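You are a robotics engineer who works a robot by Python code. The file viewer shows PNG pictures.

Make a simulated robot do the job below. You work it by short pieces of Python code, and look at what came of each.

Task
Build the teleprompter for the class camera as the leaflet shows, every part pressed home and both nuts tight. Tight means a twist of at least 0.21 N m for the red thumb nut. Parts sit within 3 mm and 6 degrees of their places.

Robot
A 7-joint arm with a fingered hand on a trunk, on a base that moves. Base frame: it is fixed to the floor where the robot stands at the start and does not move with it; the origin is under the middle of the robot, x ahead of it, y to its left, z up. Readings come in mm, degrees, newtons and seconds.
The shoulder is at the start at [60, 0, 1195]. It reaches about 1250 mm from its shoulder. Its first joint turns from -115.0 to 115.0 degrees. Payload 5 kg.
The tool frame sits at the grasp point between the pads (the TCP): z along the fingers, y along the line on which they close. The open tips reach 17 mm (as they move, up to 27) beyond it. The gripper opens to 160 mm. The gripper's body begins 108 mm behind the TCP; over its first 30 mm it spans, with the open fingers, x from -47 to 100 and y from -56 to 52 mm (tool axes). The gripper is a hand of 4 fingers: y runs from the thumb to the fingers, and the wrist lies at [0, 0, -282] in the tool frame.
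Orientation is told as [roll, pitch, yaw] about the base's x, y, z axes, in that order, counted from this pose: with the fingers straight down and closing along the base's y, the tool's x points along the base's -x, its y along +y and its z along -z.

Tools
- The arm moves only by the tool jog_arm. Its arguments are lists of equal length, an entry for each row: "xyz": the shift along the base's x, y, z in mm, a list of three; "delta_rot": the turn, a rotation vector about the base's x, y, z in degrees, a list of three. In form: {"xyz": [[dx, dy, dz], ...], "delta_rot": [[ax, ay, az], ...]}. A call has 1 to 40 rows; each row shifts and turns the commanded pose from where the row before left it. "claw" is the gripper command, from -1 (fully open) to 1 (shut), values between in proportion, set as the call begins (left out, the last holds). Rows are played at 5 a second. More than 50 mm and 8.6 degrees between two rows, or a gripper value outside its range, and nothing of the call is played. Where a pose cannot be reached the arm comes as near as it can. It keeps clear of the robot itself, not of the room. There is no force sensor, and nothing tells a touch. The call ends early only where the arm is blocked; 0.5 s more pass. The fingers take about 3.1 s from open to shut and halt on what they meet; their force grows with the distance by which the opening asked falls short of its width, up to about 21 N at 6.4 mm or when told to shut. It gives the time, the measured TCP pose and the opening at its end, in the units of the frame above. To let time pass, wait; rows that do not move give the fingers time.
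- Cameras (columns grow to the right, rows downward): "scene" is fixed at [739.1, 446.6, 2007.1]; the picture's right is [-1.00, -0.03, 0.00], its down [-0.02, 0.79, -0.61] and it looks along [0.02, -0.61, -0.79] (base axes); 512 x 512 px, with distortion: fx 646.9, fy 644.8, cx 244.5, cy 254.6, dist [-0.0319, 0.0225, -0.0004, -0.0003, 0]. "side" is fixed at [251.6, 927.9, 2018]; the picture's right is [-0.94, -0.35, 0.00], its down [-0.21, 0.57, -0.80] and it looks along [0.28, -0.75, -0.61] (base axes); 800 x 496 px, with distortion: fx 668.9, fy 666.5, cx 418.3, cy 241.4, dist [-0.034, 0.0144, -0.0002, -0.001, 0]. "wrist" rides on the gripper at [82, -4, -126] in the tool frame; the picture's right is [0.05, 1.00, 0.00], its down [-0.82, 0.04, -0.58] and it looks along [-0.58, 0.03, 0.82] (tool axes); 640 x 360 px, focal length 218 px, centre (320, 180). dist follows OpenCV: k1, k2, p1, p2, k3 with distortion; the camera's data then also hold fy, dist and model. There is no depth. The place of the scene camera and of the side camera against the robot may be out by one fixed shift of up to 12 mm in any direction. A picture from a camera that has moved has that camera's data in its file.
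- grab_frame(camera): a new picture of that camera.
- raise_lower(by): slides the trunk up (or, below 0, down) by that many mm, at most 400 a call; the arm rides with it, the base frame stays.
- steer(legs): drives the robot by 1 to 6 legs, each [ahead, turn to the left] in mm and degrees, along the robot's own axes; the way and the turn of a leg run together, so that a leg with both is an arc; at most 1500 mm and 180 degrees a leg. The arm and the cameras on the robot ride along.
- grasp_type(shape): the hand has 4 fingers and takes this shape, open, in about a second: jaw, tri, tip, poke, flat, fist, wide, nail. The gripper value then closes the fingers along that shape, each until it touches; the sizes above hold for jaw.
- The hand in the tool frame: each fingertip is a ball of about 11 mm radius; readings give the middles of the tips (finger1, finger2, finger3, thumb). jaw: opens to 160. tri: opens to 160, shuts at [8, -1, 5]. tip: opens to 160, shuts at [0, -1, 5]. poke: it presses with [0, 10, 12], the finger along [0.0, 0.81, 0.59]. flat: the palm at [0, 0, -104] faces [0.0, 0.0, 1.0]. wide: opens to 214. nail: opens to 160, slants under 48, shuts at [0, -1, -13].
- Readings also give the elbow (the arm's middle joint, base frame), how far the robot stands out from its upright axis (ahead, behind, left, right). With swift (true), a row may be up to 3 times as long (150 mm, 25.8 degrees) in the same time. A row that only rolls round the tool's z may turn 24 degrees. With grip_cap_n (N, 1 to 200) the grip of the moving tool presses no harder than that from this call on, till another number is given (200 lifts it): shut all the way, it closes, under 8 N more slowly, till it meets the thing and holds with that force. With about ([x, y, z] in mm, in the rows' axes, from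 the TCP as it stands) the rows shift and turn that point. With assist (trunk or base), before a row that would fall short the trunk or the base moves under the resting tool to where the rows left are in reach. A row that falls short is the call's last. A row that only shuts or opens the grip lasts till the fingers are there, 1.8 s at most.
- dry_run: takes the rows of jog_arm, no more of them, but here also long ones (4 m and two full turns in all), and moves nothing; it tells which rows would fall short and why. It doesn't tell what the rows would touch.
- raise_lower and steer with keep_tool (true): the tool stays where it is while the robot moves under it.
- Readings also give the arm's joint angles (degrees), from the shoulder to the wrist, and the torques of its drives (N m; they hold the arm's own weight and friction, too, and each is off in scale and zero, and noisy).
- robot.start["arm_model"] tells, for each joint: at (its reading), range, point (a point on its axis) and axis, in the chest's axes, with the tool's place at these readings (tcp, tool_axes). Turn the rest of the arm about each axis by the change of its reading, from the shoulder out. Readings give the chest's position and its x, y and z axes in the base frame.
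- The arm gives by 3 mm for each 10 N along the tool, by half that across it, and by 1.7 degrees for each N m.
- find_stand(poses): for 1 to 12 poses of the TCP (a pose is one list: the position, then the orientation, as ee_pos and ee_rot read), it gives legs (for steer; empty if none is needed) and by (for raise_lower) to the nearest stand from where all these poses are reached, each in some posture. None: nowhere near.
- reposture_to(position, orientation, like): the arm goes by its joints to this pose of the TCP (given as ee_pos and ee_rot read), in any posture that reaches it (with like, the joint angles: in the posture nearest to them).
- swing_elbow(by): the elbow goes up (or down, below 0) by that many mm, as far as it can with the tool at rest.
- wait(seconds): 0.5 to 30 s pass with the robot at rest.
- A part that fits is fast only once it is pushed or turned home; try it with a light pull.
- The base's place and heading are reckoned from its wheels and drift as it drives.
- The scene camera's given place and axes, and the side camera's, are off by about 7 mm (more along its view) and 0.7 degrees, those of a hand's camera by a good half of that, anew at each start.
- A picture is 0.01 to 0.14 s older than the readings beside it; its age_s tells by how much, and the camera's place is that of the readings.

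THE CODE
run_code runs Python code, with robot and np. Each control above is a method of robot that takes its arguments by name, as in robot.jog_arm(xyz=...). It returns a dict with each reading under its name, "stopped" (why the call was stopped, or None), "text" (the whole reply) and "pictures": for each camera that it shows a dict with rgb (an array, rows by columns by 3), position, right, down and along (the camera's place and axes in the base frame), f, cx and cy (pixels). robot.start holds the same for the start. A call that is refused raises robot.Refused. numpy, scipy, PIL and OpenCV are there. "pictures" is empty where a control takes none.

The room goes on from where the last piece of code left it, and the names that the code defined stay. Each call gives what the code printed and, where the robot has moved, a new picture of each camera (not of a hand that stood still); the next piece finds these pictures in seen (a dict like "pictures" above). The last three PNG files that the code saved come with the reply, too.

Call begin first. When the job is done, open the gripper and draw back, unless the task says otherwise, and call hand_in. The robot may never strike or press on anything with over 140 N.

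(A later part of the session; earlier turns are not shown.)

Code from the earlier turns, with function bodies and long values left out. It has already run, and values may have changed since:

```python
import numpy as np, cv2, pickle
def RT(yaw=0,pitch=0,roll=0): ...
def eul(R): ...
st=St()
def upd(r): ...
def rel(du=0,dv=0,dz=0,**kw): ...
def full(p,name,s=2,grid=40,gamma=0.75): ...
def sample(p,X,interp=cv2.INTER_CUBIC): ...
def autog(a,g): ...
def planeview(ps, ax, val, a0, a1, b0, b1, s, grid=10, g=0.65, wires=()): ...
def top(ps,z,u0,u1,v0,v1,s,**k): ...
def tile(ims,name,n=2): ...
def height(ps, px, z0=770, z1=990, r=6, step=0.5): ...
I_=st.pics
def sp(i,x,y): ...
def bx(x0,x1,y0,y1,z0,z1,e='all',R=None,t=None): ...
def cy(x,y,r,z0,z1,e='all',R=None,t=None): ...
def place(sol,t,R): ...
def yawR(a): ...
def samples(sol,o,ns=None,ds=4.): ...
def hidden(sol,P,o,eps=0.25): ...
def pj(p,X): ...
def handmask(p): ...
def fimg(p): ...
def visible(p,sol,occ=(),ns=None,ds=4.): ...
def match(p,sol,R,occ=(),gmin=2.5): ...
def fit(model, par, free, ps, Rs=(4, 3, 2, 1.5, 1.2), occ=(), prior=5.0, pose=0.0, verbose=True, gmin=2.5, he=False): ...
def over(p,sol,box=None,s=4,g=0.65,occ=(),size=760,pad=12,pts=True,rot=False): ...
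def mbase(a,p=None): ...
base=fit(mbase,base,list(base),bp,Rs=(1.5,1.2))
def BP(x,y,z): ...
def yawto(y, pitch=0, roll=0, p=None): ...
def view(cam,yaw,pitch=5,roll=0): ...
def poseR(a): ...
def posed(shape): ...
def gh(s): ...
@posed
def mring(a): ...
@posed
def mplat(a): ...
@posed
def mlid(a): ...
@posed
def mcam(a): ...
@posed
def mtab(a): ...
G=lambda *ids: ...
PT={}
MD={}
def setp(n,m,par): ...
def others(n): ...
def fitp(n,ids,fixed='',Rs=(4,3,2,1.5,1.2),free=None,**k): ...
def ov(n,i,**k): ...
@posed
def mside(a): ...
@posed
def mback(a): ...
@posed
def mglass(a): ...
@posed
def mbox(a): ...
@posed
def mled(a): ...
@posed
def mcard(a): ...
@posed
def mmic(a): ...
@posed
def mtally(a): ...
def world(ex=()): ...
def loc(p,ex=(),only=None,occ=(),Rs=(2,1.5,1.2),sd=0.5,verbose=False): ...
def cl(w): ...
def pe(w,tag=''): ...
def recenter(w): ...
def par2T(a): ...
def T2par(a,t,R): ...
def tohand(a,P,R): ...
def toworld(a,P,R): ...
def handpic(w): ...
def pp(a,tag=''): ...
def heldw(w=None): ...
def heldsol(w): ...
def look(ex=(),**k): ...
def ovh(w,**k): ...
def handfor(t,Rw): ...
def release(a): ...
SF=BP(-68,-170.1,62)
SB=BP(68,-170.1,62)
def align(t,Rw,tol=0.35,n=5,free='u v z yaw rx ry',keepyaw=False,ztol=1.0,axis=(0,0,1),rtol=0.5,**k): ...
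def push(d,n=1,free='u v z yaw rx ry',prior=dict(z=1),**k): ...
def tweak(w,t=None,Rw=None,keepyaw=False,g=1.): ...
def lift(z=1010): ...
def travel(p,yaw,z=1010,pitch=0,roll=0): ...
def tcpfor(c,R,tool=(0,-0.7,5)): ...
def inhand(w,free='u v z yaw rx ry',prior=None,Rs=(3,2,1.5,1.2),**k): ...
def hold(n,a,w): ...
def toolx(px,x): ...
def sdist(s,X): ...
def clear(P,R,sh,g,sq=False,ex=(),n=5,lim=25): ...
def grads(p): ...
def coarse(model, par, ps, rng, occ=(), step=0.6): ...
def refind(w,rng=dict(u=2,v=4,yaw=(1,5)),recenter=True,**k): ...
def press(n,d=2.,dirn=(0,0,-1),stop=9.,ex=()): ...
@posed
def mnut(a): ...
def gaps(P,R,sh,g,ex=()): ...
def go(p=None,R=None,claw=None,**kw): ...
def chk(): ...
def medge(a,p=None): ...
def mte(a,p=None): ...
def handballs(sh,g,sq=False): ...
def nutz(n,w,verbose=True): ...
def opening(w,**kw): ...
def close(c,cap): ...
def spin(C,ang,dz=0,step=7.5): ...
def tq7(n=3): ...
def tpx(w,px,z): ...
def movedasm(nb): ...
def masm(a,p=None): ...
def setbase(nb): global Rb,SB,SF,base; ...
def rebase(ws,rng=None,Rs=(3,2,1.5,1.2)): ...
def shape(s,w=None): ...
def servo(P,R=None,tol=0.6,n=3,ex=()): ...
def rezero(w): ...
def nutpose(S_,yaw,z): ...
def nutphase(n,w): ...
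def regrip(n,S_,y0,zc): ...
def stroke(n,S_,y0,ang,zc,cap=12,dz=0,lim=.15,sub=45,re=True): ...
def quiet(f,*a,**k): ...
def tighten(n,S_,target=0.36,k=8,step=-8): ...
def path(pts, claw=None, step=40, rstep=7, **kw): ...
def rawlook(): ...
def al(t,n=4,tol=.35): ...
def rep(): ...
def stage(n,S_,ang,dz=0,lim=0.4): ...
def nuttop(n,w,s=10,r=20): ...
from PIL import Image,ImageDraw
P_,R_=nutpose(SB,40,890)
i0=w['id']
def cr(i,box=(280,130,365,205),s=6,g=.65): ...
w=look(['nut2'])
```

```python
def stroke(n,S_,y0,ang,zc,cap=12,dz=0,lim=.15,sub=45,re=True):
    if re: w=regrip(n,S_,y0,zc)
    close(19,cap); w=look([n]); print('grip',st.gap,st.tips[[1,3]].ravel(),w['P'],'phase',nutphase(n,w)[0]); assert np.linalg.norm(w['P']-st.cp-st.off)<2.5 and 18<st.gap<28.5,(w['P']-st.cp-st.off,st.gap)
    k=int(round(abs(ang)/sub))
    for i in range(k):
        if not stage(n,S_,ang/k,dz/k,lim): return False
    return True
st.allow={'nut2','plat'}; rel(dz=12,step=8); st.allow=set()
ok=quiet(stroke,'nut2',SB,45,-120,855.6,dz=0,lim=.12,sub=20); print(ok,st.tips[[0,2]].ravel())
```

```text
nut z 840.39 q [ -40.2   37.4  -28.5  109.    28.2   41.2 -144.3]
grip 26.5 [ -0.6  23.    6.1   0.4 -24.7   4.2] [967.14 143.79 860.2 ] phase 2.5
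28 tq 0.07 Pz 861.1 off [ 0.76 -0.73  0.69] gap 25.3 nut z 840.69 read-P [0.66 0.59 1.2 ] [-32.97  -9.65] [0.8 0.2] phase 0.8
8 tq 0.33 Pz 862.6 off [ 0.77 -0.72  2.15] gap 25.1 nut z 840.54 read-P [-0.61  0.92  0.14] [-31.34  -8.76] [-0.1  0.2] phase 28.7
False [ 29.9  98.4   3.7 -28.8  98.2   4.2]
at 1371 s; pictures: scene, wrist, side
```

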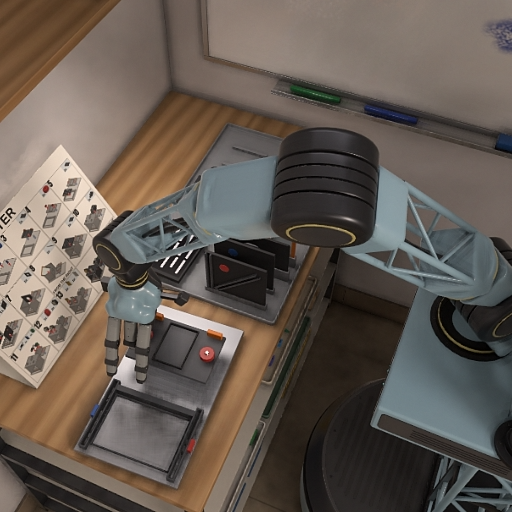

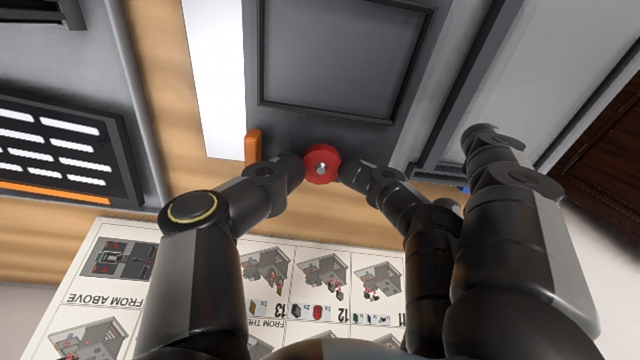

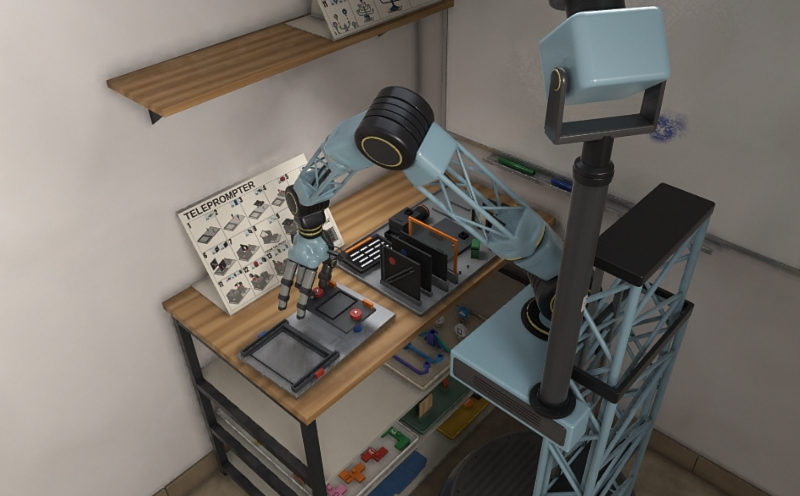

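```python
spin(SB,2); opening(33,grip_cap_n=200); st.allow={'nut2','plat'}; rel(dz=14,step=8); st.allow=set()
for y in (-40,-50,-60):
    P_,R_=nutpose(SB,y,855.); print(y,end=' '); clear(P_,R_,'tip',40,ex=['nut2'],n=3,lim=12)
w=quiet(regrip,'nut2',SB,-48,855.2); pe(w); print(nutphase('nut2',w)); i0=w['id']
close(19,12); go(st.cp+[0,0,-.8],step=3); w=look(['nut2']); st.off=w['P']-st.cp; pe(w); print(tq7(4)+.21,st.gap,nutphase('nut2',w))
if st.gap>23: w=tighten('nut2',SB,k=6,step=-3,target=.33)
```

```text
-40 clear: plat/thumb-tip 3.1
-50 clear: plat/thumb-tip 3.1
-60 clear: plat/thumb-tip 3.1
nut z 840.69 q [-55.8  44.7 -49.7 110.4  48.1  47.  -66.6]
 547 P [967.3  143.82 860.02] ypr [-44.58  -0.16   1.26] P-cp [ 1.62 -0.1   0.25] read-P [0.47 1.39 0.18] gap 39.7
(np.float64(1.6), np.float64(0.08))
 548 P [966.56 144.74 859.49] ypr [-44.57  -0.07   1.3 ] P-cp [0.88 0.82 0.52] read-P [-0.03 -0.46  1.01] gap 23.0
-0.07799999999999999 23.0 (np.float64(2.3), np.float64(0.12))
at 1387 s; pictures: scene, wrist, side
```

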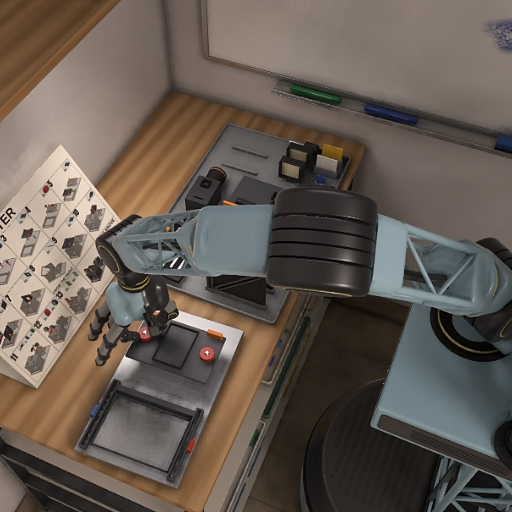

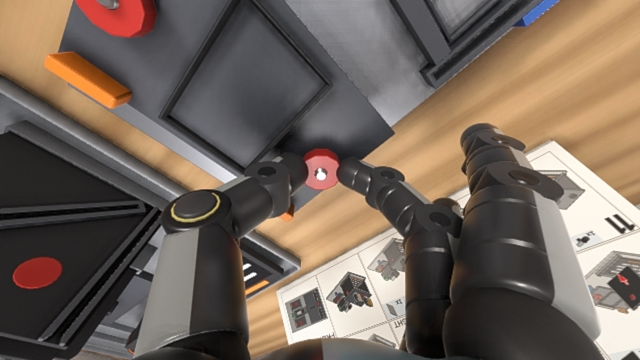

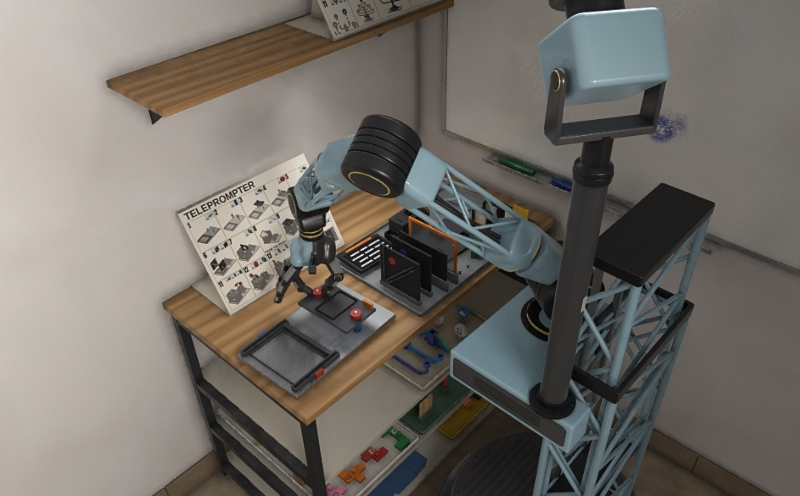

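```python
w=tighten('nut2',SB,k=7,step=-3,target=.33)
tile([nuttop('nut2',I_[i],s=7) for i in range(i0,w['id']+1)],'a.png',n=5)
```

```text
grip 22.9 [ -0.4  20.5   5.2  -1.  -21.9   3. ] -0.092
-48 tq 0.02 Pz 859.6 off [0.13 0.17 0.08] gap 22.9 yaw seen/read -47.4 -47.5 [-32.82  -9.04] [ -0.4  20.5   5.2  -1.  -21.9   3. ] phase 0.7
-51 tq 0.02 Pz 859.6 off [0.2  0.01 0.11] gap 22.9 yaw seen/read -50.3 -50.3 [-32.84  -8.91] [  0.4  19.5   5.3   0.3 -20.2   2.8] phase 0.7
-54 tq 0.06 Pz 860.0 off [ 0.29 -0.44  0.47] gap 22.3 yaw seen/read -53.7 -53.6 [-31.73  -7.82] [  0.4  19.5   5.3   0.3 -20.2   2.8] phase 0.6
-57 tq 0.10 Pz 859.8 off [ 0.5  -0.5   0.29] gap 22.3 yaw seen/read -56.4 -56.5 [-31.88  -8.13] [  0.4  19.5   5.3   0.3 -20.2   2.8] phase 1.0
-60 tq 0.08 Pz 859.7 off [ 0.38 -0.29  0.19] gap 22.2 yaw seen/read -59.1 -59.1 [-31.62  -7.84] [  0.4  19.5   5.3   0.3 -20.2   2.8] phase 1.9
-63 tq 0.09 Pz 859.9 off [ 0.94 -0.65  0.45] gap 21.9 yaw seen/read -62.3 -62.3 [-31.63  -7.74] [  0.4  19.5   5.3   0.3 -20.2   2.8] phase 2.0
-66 tq 0.17 Pz 859.8 off [ 0.48 -0.73  0.34] gap 21.4 yaw seen/read -65.5 -65.5 [-31.97  -7.89] [  0.4  19.5   5.3   0.3 -20.2   2.8] phase 2.7
at 1411 s; pictures: scene, wrist, side, a.png
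```

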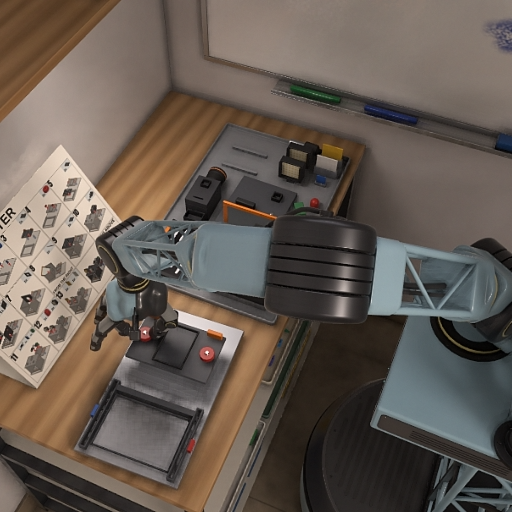

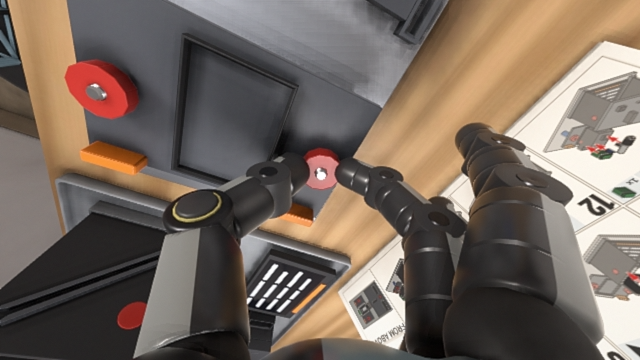

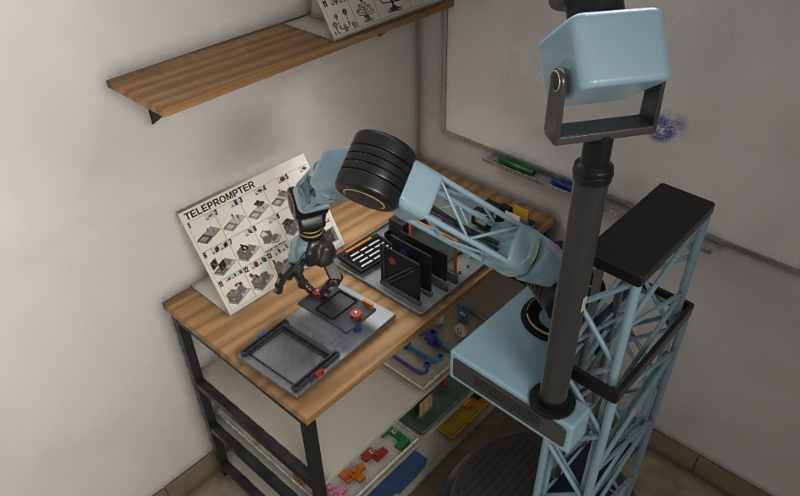

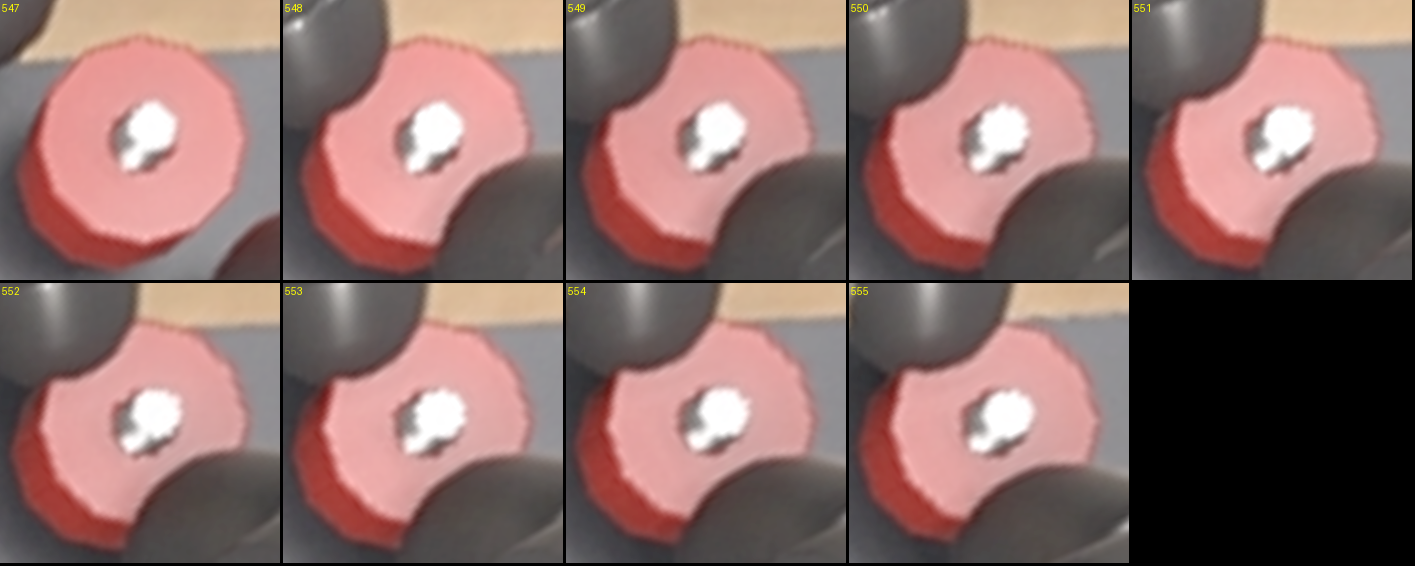

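```python
close(14,200); print(st.gap,tq7(5)+.21)
for i in range(6):
    spin(SB,-3); t=tq7(6)+.21; w=look(['nut2']); print('%.0f tq %.2f'%(st.yaw,t),w['P']-st.cp-st.off,st.gap,'yaw lag %.2f'%(eul(w['R'])[0]-eul(st.cR)[0]),nutphase('nut2',w)[0],st.tips[[1,3]].ravel())
    if t>.3 or st.gap<18: break
```

```text
21.7 0.16799999999999998
-69 tq 0.18 [ 0.42 -0.76  0.68] 21.8 yaw lag 0.87 2.5 [  0.4  19.5   5.3   0.3 -20.2   2.8]
-72 tq 0.18 [ 0.63 -0.46  1.04] 21.5 yaw lag 0.85 1.8 [  0.4  18.6   4.6   0.3 -20.2   2.8]
-75 tq 0.28 [ 0.43 -0.43  1.46] 21.7 yaw lag 1.01 1.7 [  0.4  18.6   4.6   0.3 -20.2   2.8]
-78 tq 0.19 [ 0.48 -0.89  2.28] 21.2 yaw lag 0.52 0.6 [  0.2  18.5   5.8   0.2 -22.3   4.8]
-81 tq 0.14 [ 0.2  -1.34  2.25] 21.4 yaw lag 0.70 0.7 [  1.   18.8   4.7  -0.1 -22.6   3.2]
-84 tq 0.10 [ 0.93 -0.38  2.54] 21.7 yaw lag 0.65 0.6 [  1.   18.8   4.7  -0.1 -22.6   3.2]
at 1436 s; pictures: scene, wrist, side
```

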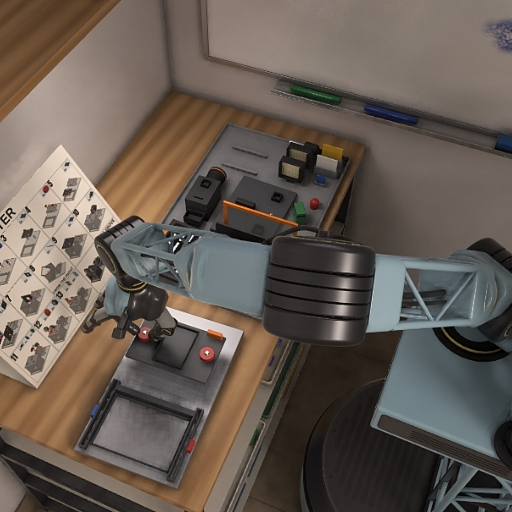

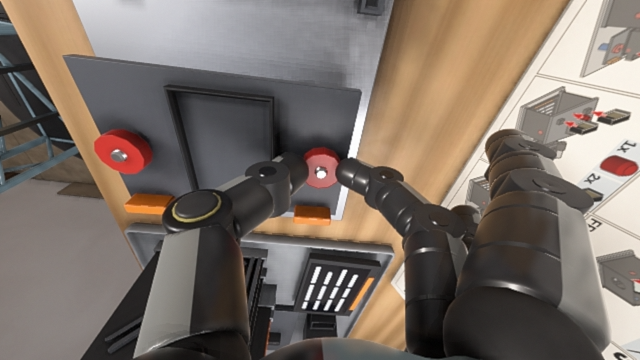

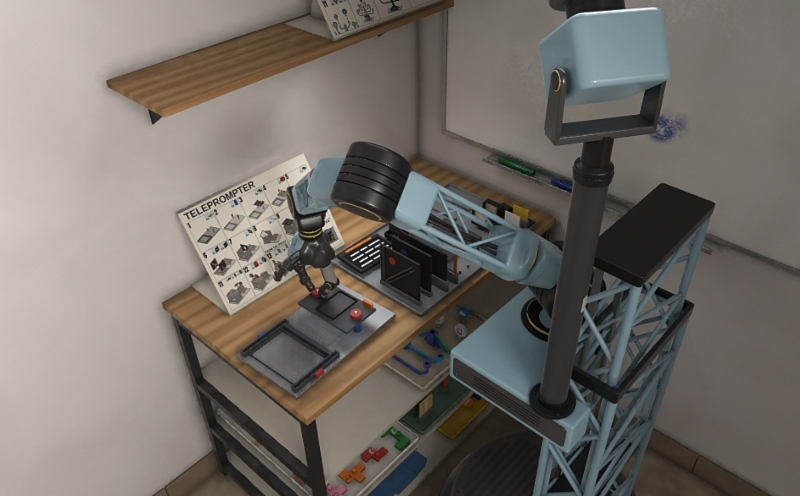

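```python
spin(SB,2); opening(34,grip_cap_n=200); st.allow={'nut2','plat'}; rel(dz=30,step=8); st.allow=set()
P_,R_=nutpose(SF,40,890); yawto(40+base['yaw'],0,1.5,[P_[0],P_[1],905]); go([P_[0],P_[1],868],step=20)
w=quiet(regrip,'nut1',SF,42,855.1); pe(w); print(nutphase('nut1',w)); i0=w['id']
close(19,12); go(st.cp+[0,0,-.8],step=3); w=look(['nut1']); st.off=w['P']-st.cp; pe(w); print(tq7(4)+.21,st.gap,nutphase('nut1',w))
w=tighten('nut1',SF,k=5,step=-4,target=.27)
```

```text
nut z 840.25 q [ -48.7   27.9  -30.9  128.    29.4   31.9 -141.2]
 565 P [830.92 136.46 860.1 ] ypr [45.71  0.24  1.38] P-cp [ 1.07  1.44 -0.15] read-P [ 0.07  0.29 -0.3 ] gap 38.5
(np.float64(28.0), np.float64(0.07))
 566 P [830.89 136.17 859.64] ypr [45.76  0.29  1.4 ] P-cp [1.05 1.15 0.19] read-P [ 1.04  0.1  -0.34] gap 27.0
0.04999999999999999 27.0 (np.float64(27.6), np.float64(0.06))
grip 25.9 [ -0.4  22.    5.8  -0.1 -24.8   4.5] 0.027999999999999997
41 tq 0.10 Pz 859.5 off [ 0.15 -0.26 -0.14] gap 25.7 yaw seen/read 42.2 42.1 [-27.11  -8.98] [ -0.4  22.    5.8  -0.1 -24.8   4.5] phase 27.0
37 tq 0.14 Pz 859.5 off [ 0.47 -0.46 -0.12] gap 25.8 yaw seen/read 37.8 37.7 [-27.22  -8.78] [ -0.4  22.    5.8  -0.1 -24.8   4.5] phase 25.7
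33 tq 0.14 Pz 859.7 off [ 0.51 -0.49  0.06] gap 25.7 yaw seen/read 33.9 33.8 [-27.    -6.95] [ -0.4  22.    5.8  -0.3 -24.4   2.7] phase 24.6
29 tq 0.04 Pz 859.7 off [ 0.74 -0.54  0.08] gap 25.1 yaw seen/read 29.5 29.5 [-26.92  -7.43] [  0.5  21.1   5.8   0.1 -24.6   2.8] phase 24.9
25 tq 0.08 Pz 859.7 off [ 0.79 -0.92  0.02] gap 25.1 yaw seen/read 25.5 25.5 [-27.09  -9.8 ] [  0.5  21.1   5.8   0.1 -24.6   2.8] phase 25.1
at 1473 s; pictures: scene, wrist, side
```

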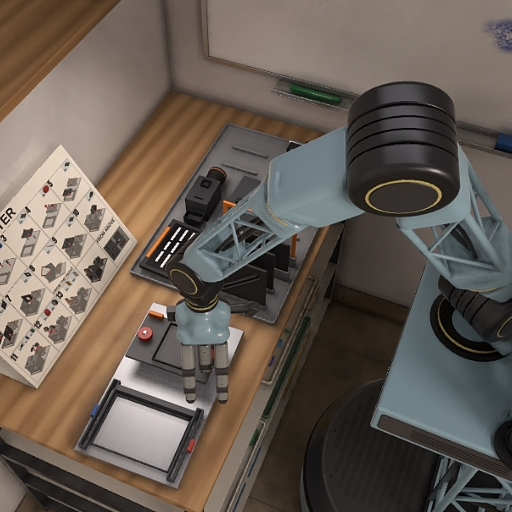

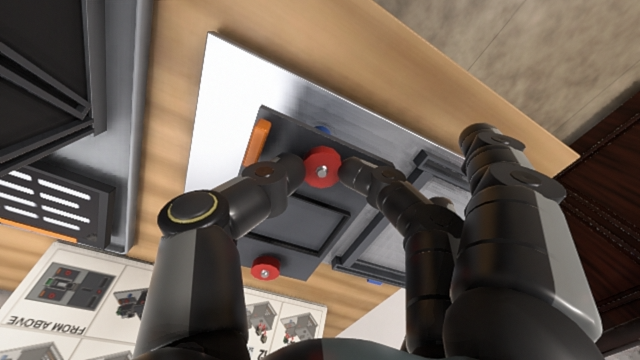

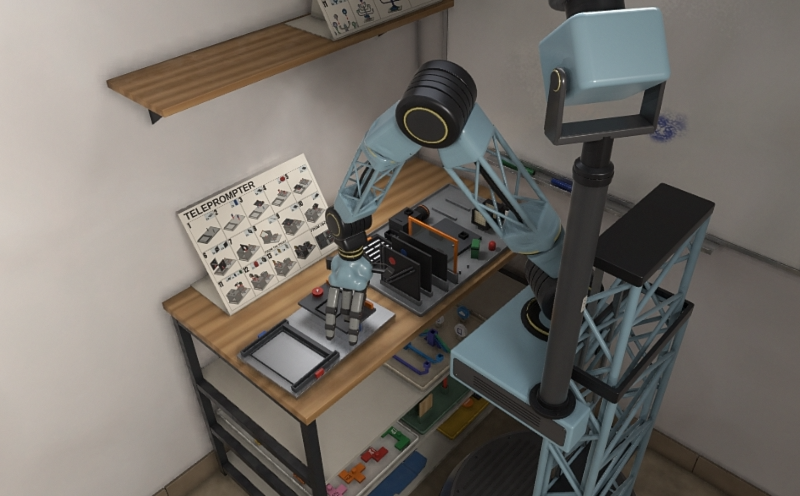

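```python
spin(SF,2); opening(34,grip_cap_n=200); st.allow={'nut1','plat'}; rel(dz=30,step=8); st.allow=set()
PT['nut1']['z']=840.2; PT['nut2']['z']=840.2
lift(980); shape('jaw',150)
c=BP(0,6,0)
v1=view([c[0]-60,c[1]+0,c[2]+190],3.5,0)
v2=view([c[0]+0,c[1]+60,c[2]+190],-86.5,0)
rebase([v1,v2])
full(v1,'a.png'); full(v2,'b.png')
```

```text
572  p [912.05 327.18 860.5 ] ypr [ 4.1 -0.1 -0.1] err [0.3  1.01 0.38] gap 150.0 q [-64.9  43.3 -39.6 104.2  36.9  46.2 -88.4] tq [ -1.33 -35.96  -7.82 -10.38  -0.41   0.6   -0.29]
573  p [900.17 293.59 859.8 ] ypr [-86.3  -0.1  -0.3] err [ 0.47  1.72 -0.32] gap 150.0 q [-75.5  50.9 -58.1 108.5  54.4  54.1 -13.8] tq [ -1.51 -34.48 -12.13  -8.79  -0.52   0.6   -0.24]
fit n=1112 med|e|=0.27 in=0.67: u 889.06(0.22), v 309.20(0.22), yaw 3.49(0.03)
at 1485 s; pictures: scene, wrist, side, a.png, b.png
```

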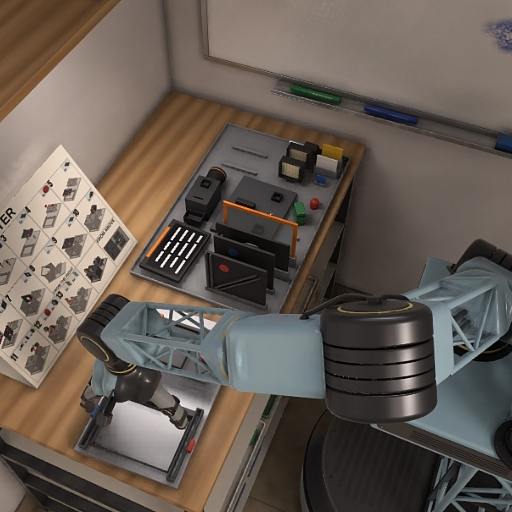

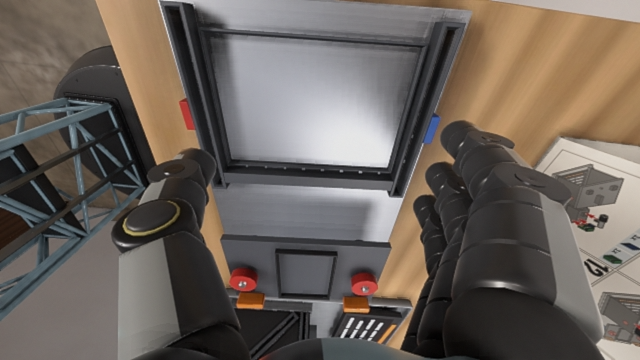

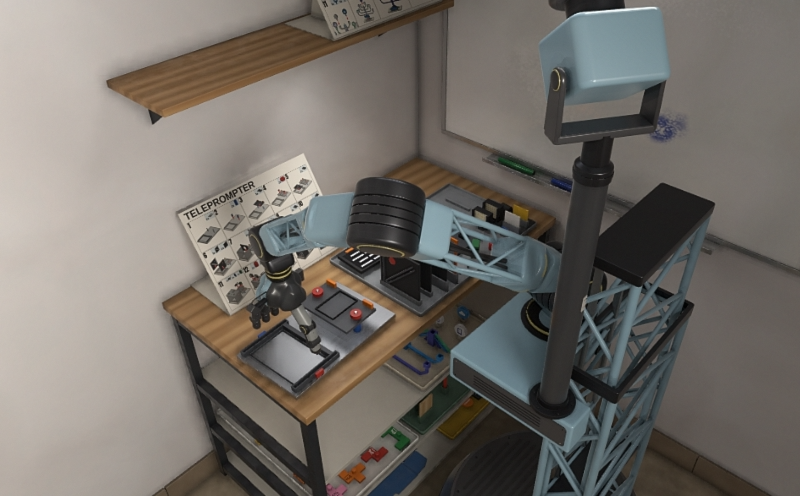

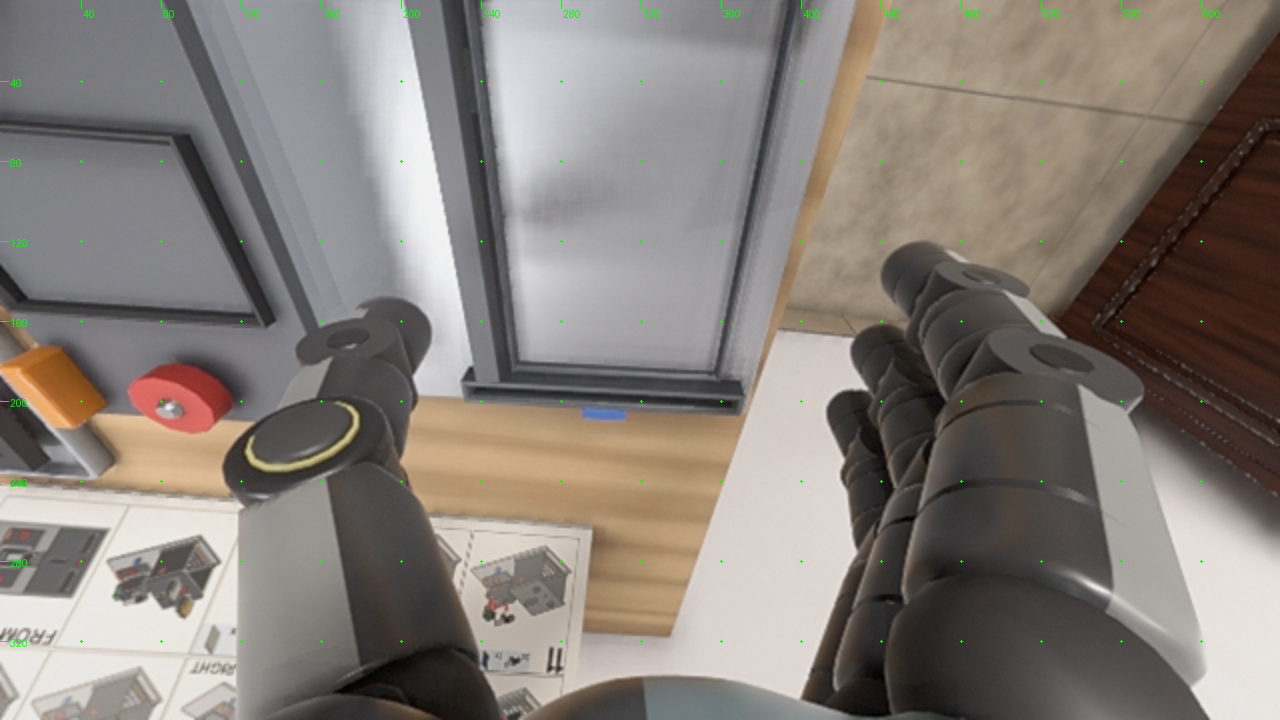

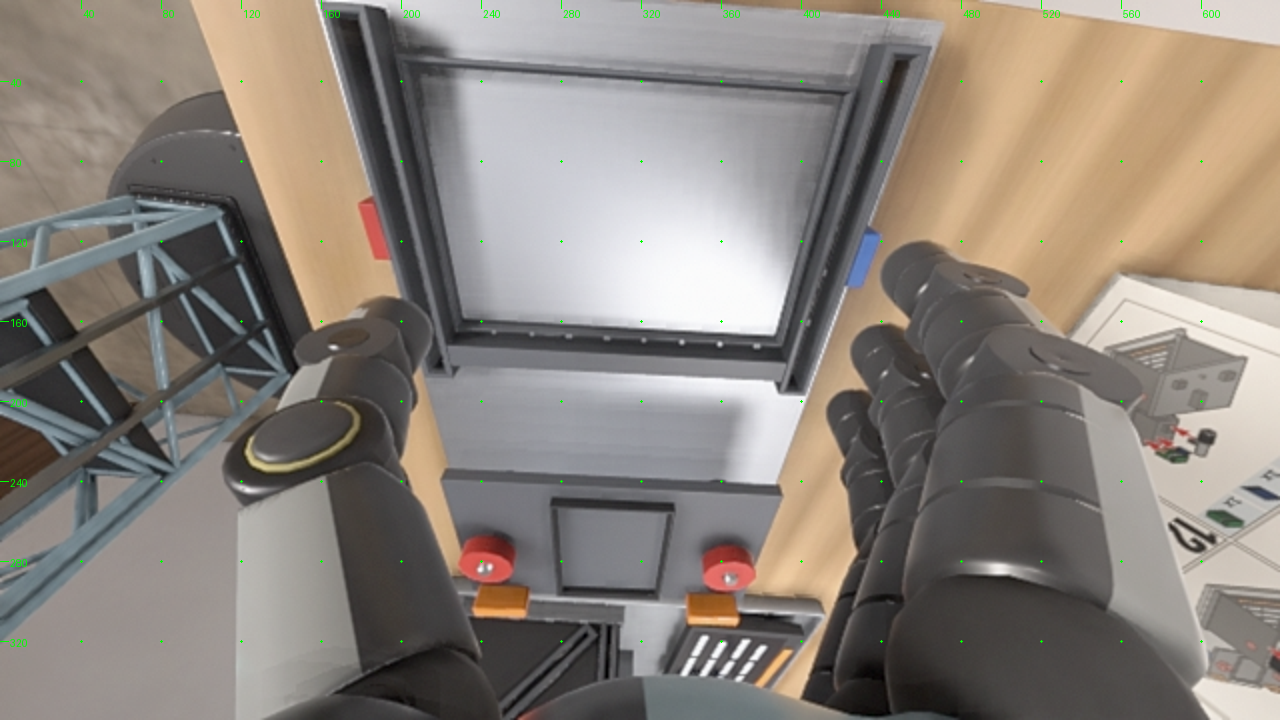

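```python
def lplane(w,T,ax,val,a0,a1,b0,b1,s,grid=10,g=.7,marks=()):
    # T=(t,R) local frame; plane local[ax]=val; picture right = first other axis, up = second other axis
    o=[i for i in range(3) if i!=ax]; A=np.arange(a0,a1,1/s); Bv=np.arange(b1,b0,-1/s)
    X=np.zeros((len(Bv),len(A),3)); X[...,ax]=val; X[...,o[0]]=A[None]; X[...,o[1]]=Bv[:,None]
    im=sample(w,X@T[1].T+T[0]).astype(float); lo=np.percentile(im,.5)*.7; im=np.clip(255*(np.clip(im-lo,0,None)/max(30,np.percentile(im,99)-lo))**g,0,255).astype(np.uint8)
    I=Image.fromarray(im); d=ImageDraw.Draw(I)
    for a in np.arange(np.ceil(a0/grid)*grid,a1,grid):
        d.text(((a-a0)*s-6,I.height-12),'%g'%a,fill=(0,255,0))
        for b in np.arange(np.ceil(b0/grid)*grid,b1,grid): d.rectangle([(a-a0)*s-.5,(b1-b)*s-.5,(a-a0)*s+.5,(b1-b)*s+.5],fill=(0,255,0))
    for b in np.arange(np.ceil(b0/grid)*grid,b1,grid): d.text((1,(b1-b)*s-5),'%g'%b,fill=(0,255,0))
    d.text((30,2),'%s %s=%g'%(w['id'],'xyz'[ax],val),fill='yellow'); return I
def TB(): return (BP(0,0,0),yawR(base['yaw']))
def TP(n): return par2T(PT[n]) if 'rx' in PT[n] else (np.array([PT[n]['u'],PT[n]['v'],PT[n]['z']]),yawR(PT[n].get('yaw',0)))
tile([lplane(v,TB(),2,z,45,110,35,90,7,5) for v in (v1,v2) for z in (0,4,13.5)],'a.png',n=3)
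tile([lplane(v,TB(),2,z,45,110,-82,-27,7,5) for v in (v1,v2) for z in (0,4,13.5)],'b.png',n=3)
```

```text
at 1485 s; pictures: a.png, b.png
```

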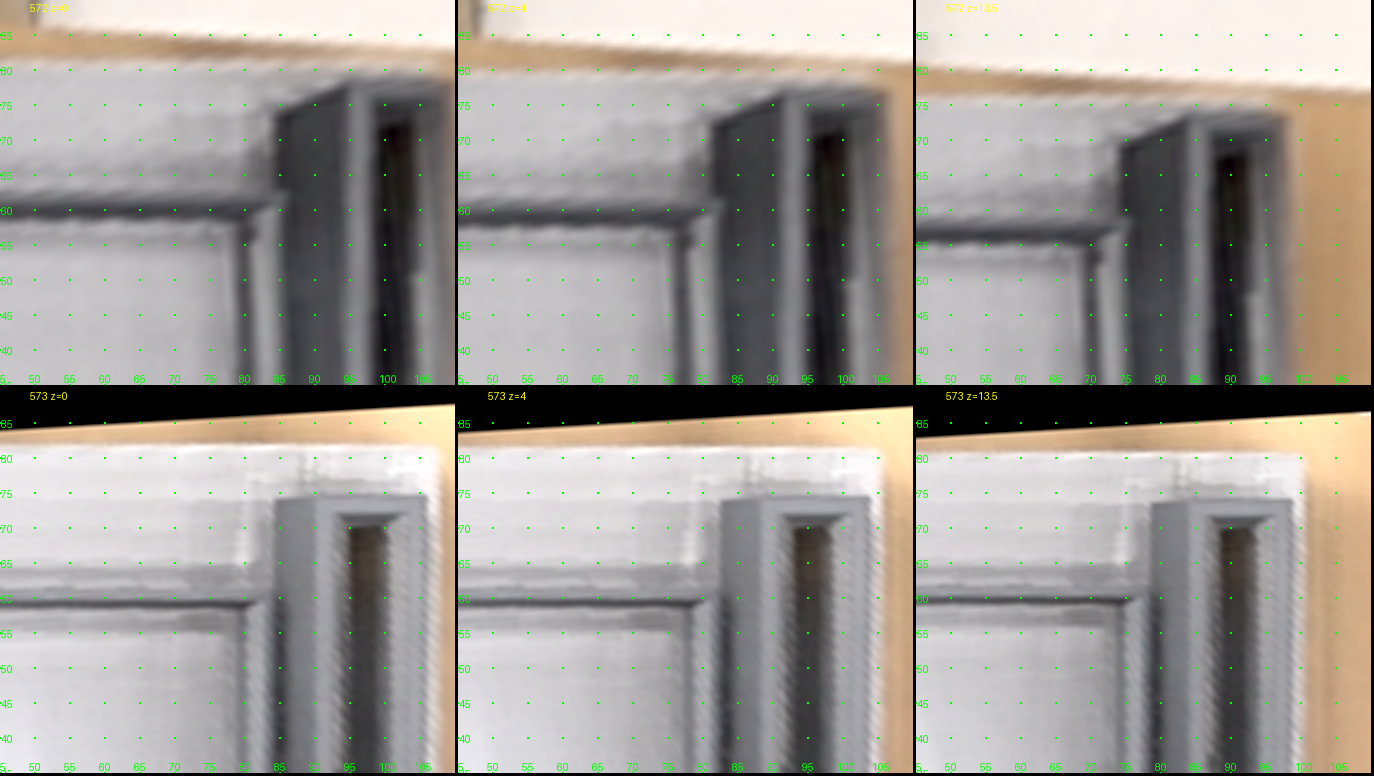

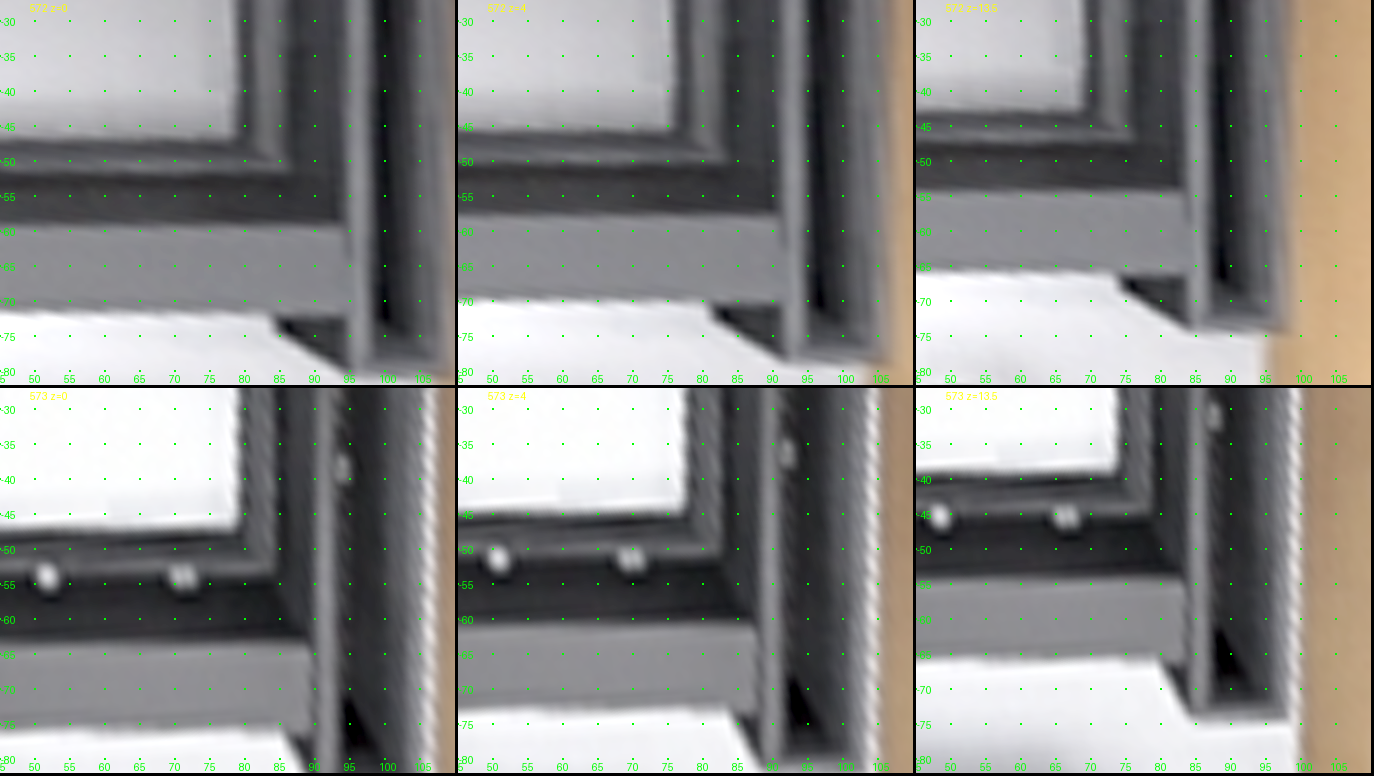

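```python
lift(1010); shape('jaw',120)
t=PT['tab']
yawto(-90,0,0,[1000,-60,1010])
v3=view([1030,-20,1050],-90,0)
v4=view([1030,-35,985],-92.7,0)
for v in (v3,v4): 
    try: loc(v,ex=['tab'])
    except Exception as e: print(e)
fitp('tab',[v3['id'],v4['id']],free='u v z yaw')
full(v4,'a.png')
tile([lplane(v4,TP('tab'),2,z,-100,100,-85,85,3.6,10) for z in (0,-8.7)],'b.png',n=2)
```

```text
574  p [1037.81 -100.23  927.7 ] ypr [-89.5  -0.1  -0.2] err [1.78 3.47 2.11] gap 119.9 q [-37.   47.8 -59.6 101.5  47.5  60.  -41.7] tq [ -1.62 -35.34 -11.9  -10.59  -0.39   0.57  -0.18]
575  p [1034.72 -117.65  862.6 ] ypr [-92.4  -0.1  -0.3] err [2.64 1.23 2.01] gap 119.9 q [-33.8  52.4 -56.4 103.   52.7  55.7 -43.7] tq [ -1.26 -35.56 -12.28  -9.34  -0.4    0.45  -0.23]
tab fit n=471 med|e|=0.21 in=0.76: u 1030.96(0.05), v -107.44(0.05), z 805.89(0.14), yaw -92.79(0.05)
at 1493 s; pictures: scene, wrist, side, a.png, b.png
```

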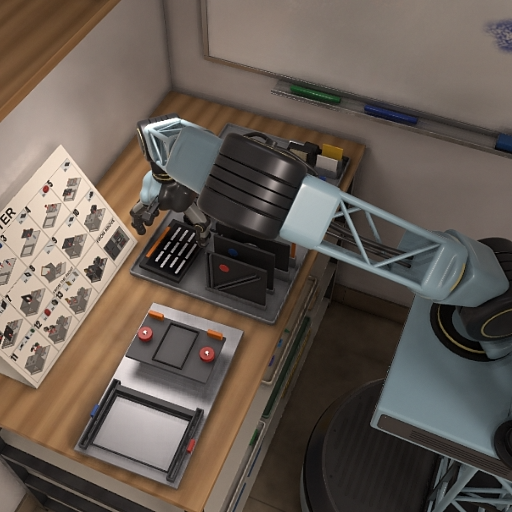

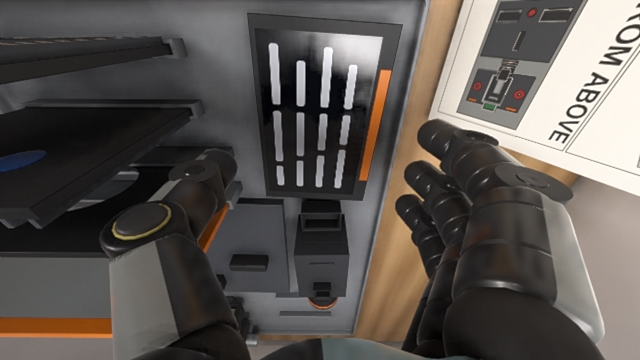

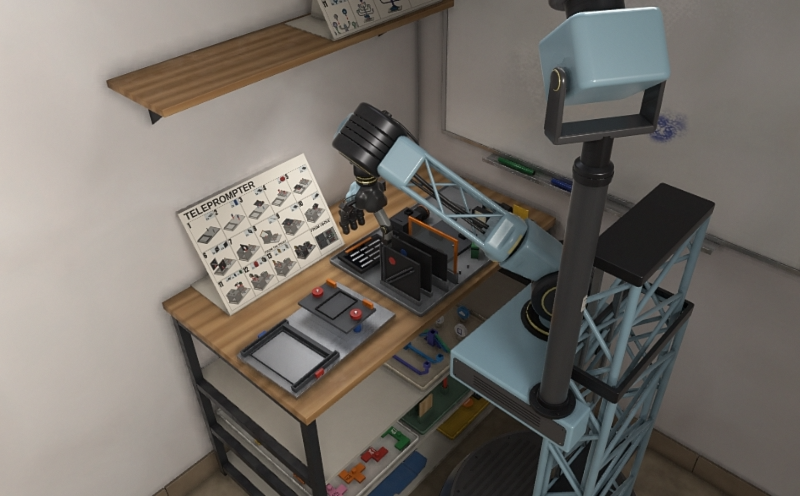

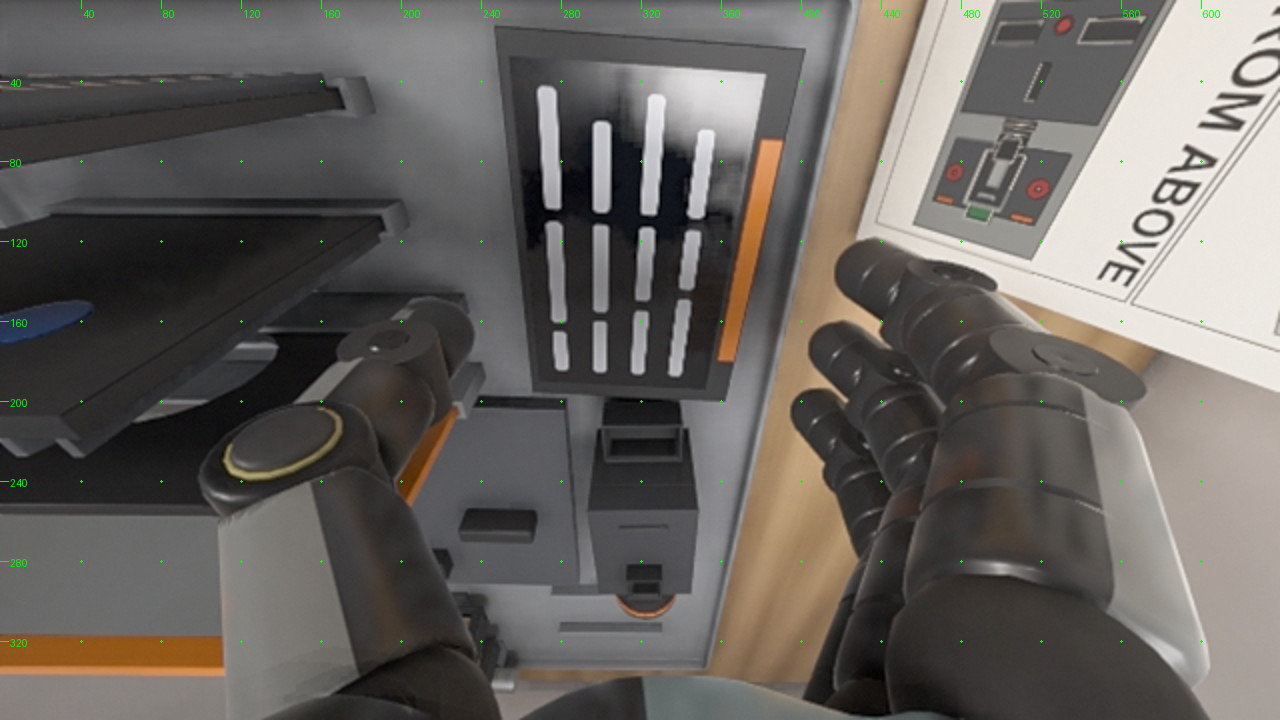

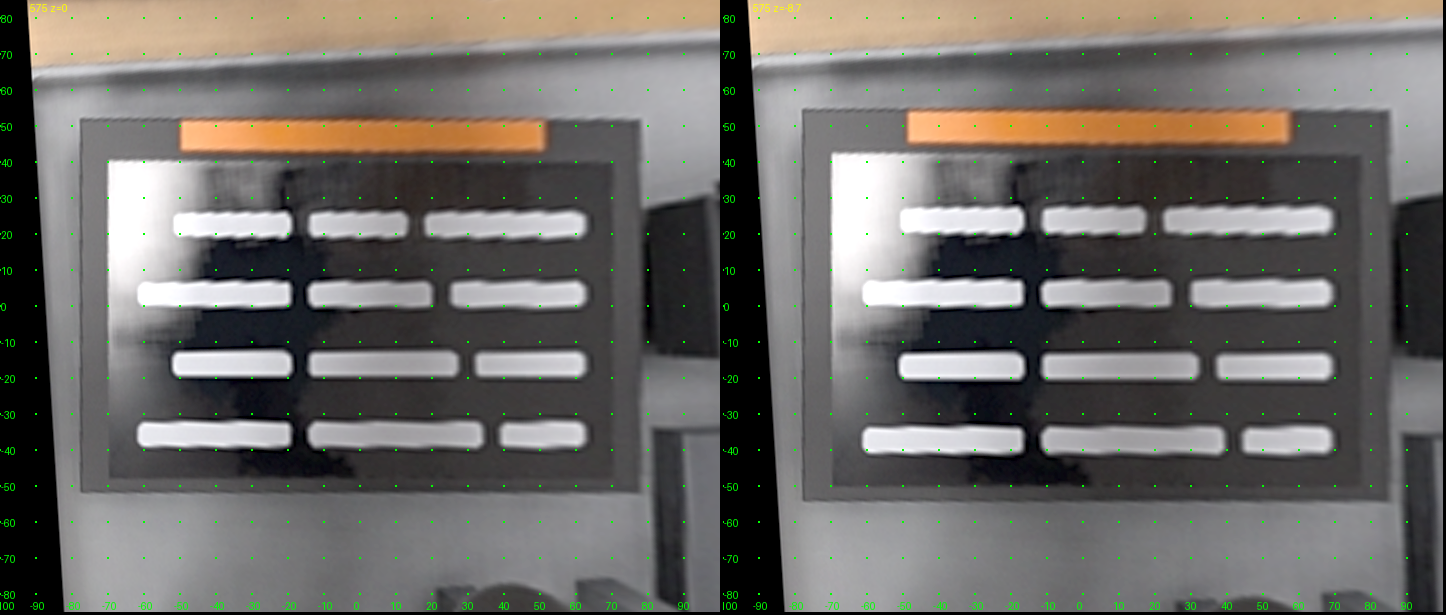

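```python
t=PT['tab']; T=TP('tab'); R=RT(t['yaw'])
def LP(T,x,y,z): return T[0]+T[1]@np.array([x,y,z],float)
print(st.tips)
for g,dy,zc in ((112,0,1.5),(112,-4,1.5),(112,-8,1.5),(112,-10,1.5),(112,-10,-5),(104,-10,-5),(112,-14,-5),(120,-4,1.5)):
  for dx in (0,8):
    P_=tcpfor(LP(T,dx,dy,zc),R); print(g,dy,zc,dx,end=' '); clear(P_,R,'jaw',g,ex=['tab'],n=5,lim=15)
import dis
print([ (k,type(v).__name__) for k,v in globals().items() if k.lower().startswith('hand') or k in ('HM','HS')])
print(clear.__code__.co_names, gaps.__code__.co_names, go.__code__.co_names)
```

```text
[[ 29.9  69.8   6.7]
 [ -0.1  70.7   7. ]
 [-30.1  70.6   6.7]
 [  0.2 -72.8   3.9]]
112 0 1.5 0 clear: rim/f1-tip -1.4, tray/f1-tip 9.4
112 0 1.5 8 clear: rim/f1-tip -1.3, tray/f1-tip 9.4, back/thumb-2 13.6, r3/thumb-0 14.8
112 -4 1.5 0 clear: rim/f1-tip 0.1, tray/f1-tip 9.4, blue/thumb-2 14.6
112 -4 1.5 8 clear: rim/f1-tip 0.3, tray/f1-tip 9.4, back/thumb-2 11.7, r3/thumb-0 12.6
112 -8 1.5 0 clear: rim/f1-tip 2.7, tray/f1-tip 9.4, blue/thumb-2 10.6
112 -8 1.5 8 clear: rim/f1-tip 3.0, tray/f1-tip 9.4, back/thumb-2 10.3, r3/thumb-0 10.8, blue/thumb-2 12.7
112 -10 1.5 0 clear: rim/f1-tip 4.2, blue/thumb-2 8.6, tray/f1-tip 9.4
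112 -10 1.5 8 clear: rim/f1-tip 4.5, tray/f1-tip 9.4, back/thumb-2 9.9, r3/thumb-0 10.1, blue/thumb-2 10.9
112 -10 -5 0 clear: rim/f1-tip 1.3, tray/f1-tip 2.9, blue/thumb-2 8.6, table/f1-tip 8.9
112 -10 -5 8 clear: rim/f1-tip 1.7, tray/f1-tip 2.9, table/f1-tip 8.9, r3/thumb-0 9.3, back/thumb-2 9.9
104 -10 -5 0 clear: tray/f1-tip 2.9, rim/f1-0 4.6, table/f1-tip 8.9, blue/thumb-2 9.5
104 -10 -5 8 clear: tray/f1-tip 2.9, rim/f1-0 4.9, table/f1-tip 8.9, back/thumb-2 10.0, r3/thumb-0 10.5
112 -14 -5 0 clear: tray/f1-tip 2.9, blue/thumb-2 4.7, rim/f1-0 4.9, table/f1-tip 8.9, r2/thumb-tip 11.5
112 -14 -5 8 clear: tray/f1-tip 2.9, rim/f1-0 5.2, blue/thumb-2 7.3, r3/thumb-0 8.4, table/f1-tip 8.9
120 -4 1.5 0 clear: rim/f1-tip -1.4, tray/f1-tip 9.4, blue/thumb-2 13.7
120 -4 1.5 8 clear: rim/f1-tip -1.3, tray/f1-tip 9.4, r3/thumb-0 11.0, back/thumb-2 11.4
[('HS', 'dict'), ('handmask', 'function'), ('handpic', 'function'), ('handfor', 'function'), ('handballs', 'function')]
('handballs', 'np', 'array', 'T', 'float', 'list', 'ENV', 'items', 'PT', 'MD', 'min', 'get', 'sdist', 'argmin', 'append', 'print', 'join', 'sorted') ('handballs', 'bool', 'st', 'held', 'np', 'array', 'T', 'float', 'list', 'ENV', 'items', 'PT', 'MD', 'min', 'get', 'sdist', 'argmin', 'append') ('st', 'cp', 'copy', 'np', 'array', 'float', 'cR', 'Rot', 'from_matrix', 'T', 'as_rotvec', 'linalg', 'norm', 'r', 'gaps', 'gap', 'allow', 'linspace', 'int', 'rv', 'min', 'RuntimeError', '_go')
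at 1493 s; pictures: none, as the robot has not moved
```

```python
opening(112)
P_=tcpfor(LP(T,3,-1.5,4.2),R); clear(P_,R,'jaw',112,n=6)
w=servo(P_+[0,0,22],R,n=3,tol=.6); st.yaw=t['yaw']
st.allow={'tab','rim'}
go(st.cp+(P_+[0,0,5]-w['P']),step=8); w=servo(P_+[0,0,4],None,n=2,tol=.6); go(st.cp+(P_-w['P']),step=4); w=look(); pe(w)
d=T[1][:,1]
go(st.cp-d*7,step=3); w=look(['tab']); pe(w); PT['tab']=coarse(MD['tab'],PT['tab'],[w],dict(u=7),occ=others('tab')); fitp('tab',[w['id']],free='u v yaw')
go(st.cp-d*7.5,step=3); w=look(['tab']); pe(w); PT['tab']['u']-=7; fitp('tab',[w['id']],free='u v yaw'); print(st.tips)
tile([ov('tab',w,size=700)],'a.png')
```

```text
clear: rim/f1-tip 1.6, tab/f3-tip 3.6, tray/f1-tip 12.1, back/thumb-2 17.3, blue/thumb-2 17.5, table/f1-tip 18.1
  servo 576 [ -4.29   7.95 -24.71] [ 0.09 -0.31 -0.42]
  servo 577 [ 0.33 -1.09  0.26] [-0.08  0.19  0.07]
  servo 578 [-0.2  -0.27  0.41] [-0.11  0.12  0.08]
  servo 579 [ 0.38  0.35 -1.68] [0. 0. 0.]
  servo 580 [ 0.22  0.12 -0.11] [0. 0. 0.]
 581 P [1030.58 -111.21  814.87] ypr [-92.89   0.1    0.17] P-cp [2.15 0.28 1.19] read-P [-0.25  1.49 -0.07] gap 111.5
 582 P [1023.98 -111.07  814.16] ypr [-92.92   0.1    0.18] P-cp [2.54 0.09 0.48] read-P [1.04 0.6  0.74] gap 111.9
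tab fit n=206 med|e|=0.25 in=0.67: u 1028.93(0.06), v -107.81(0.04), yaw -92.80(0.05)
 583 P [1015.76 -109.82  813.63] ypr [-92.87   0.06   0.21] P-cp [ 1.81  0.97 -0.05] read-P [-0.53  0.9  -0.43] gap 111.8
tab fit n=206 med|e|=0.34 in=0.60: u 1020.83(0.06), v -107.03(0.04), yaw -93.12(0.05)
[[ 30.   67.2   6.2]
 [  0.2  66.7   6.3]
 [-30.8  68.    4.9]
 [  0.1 -68.5   4.4]]
at 1505 s; pictures: scene, wrist, side, a.png
```

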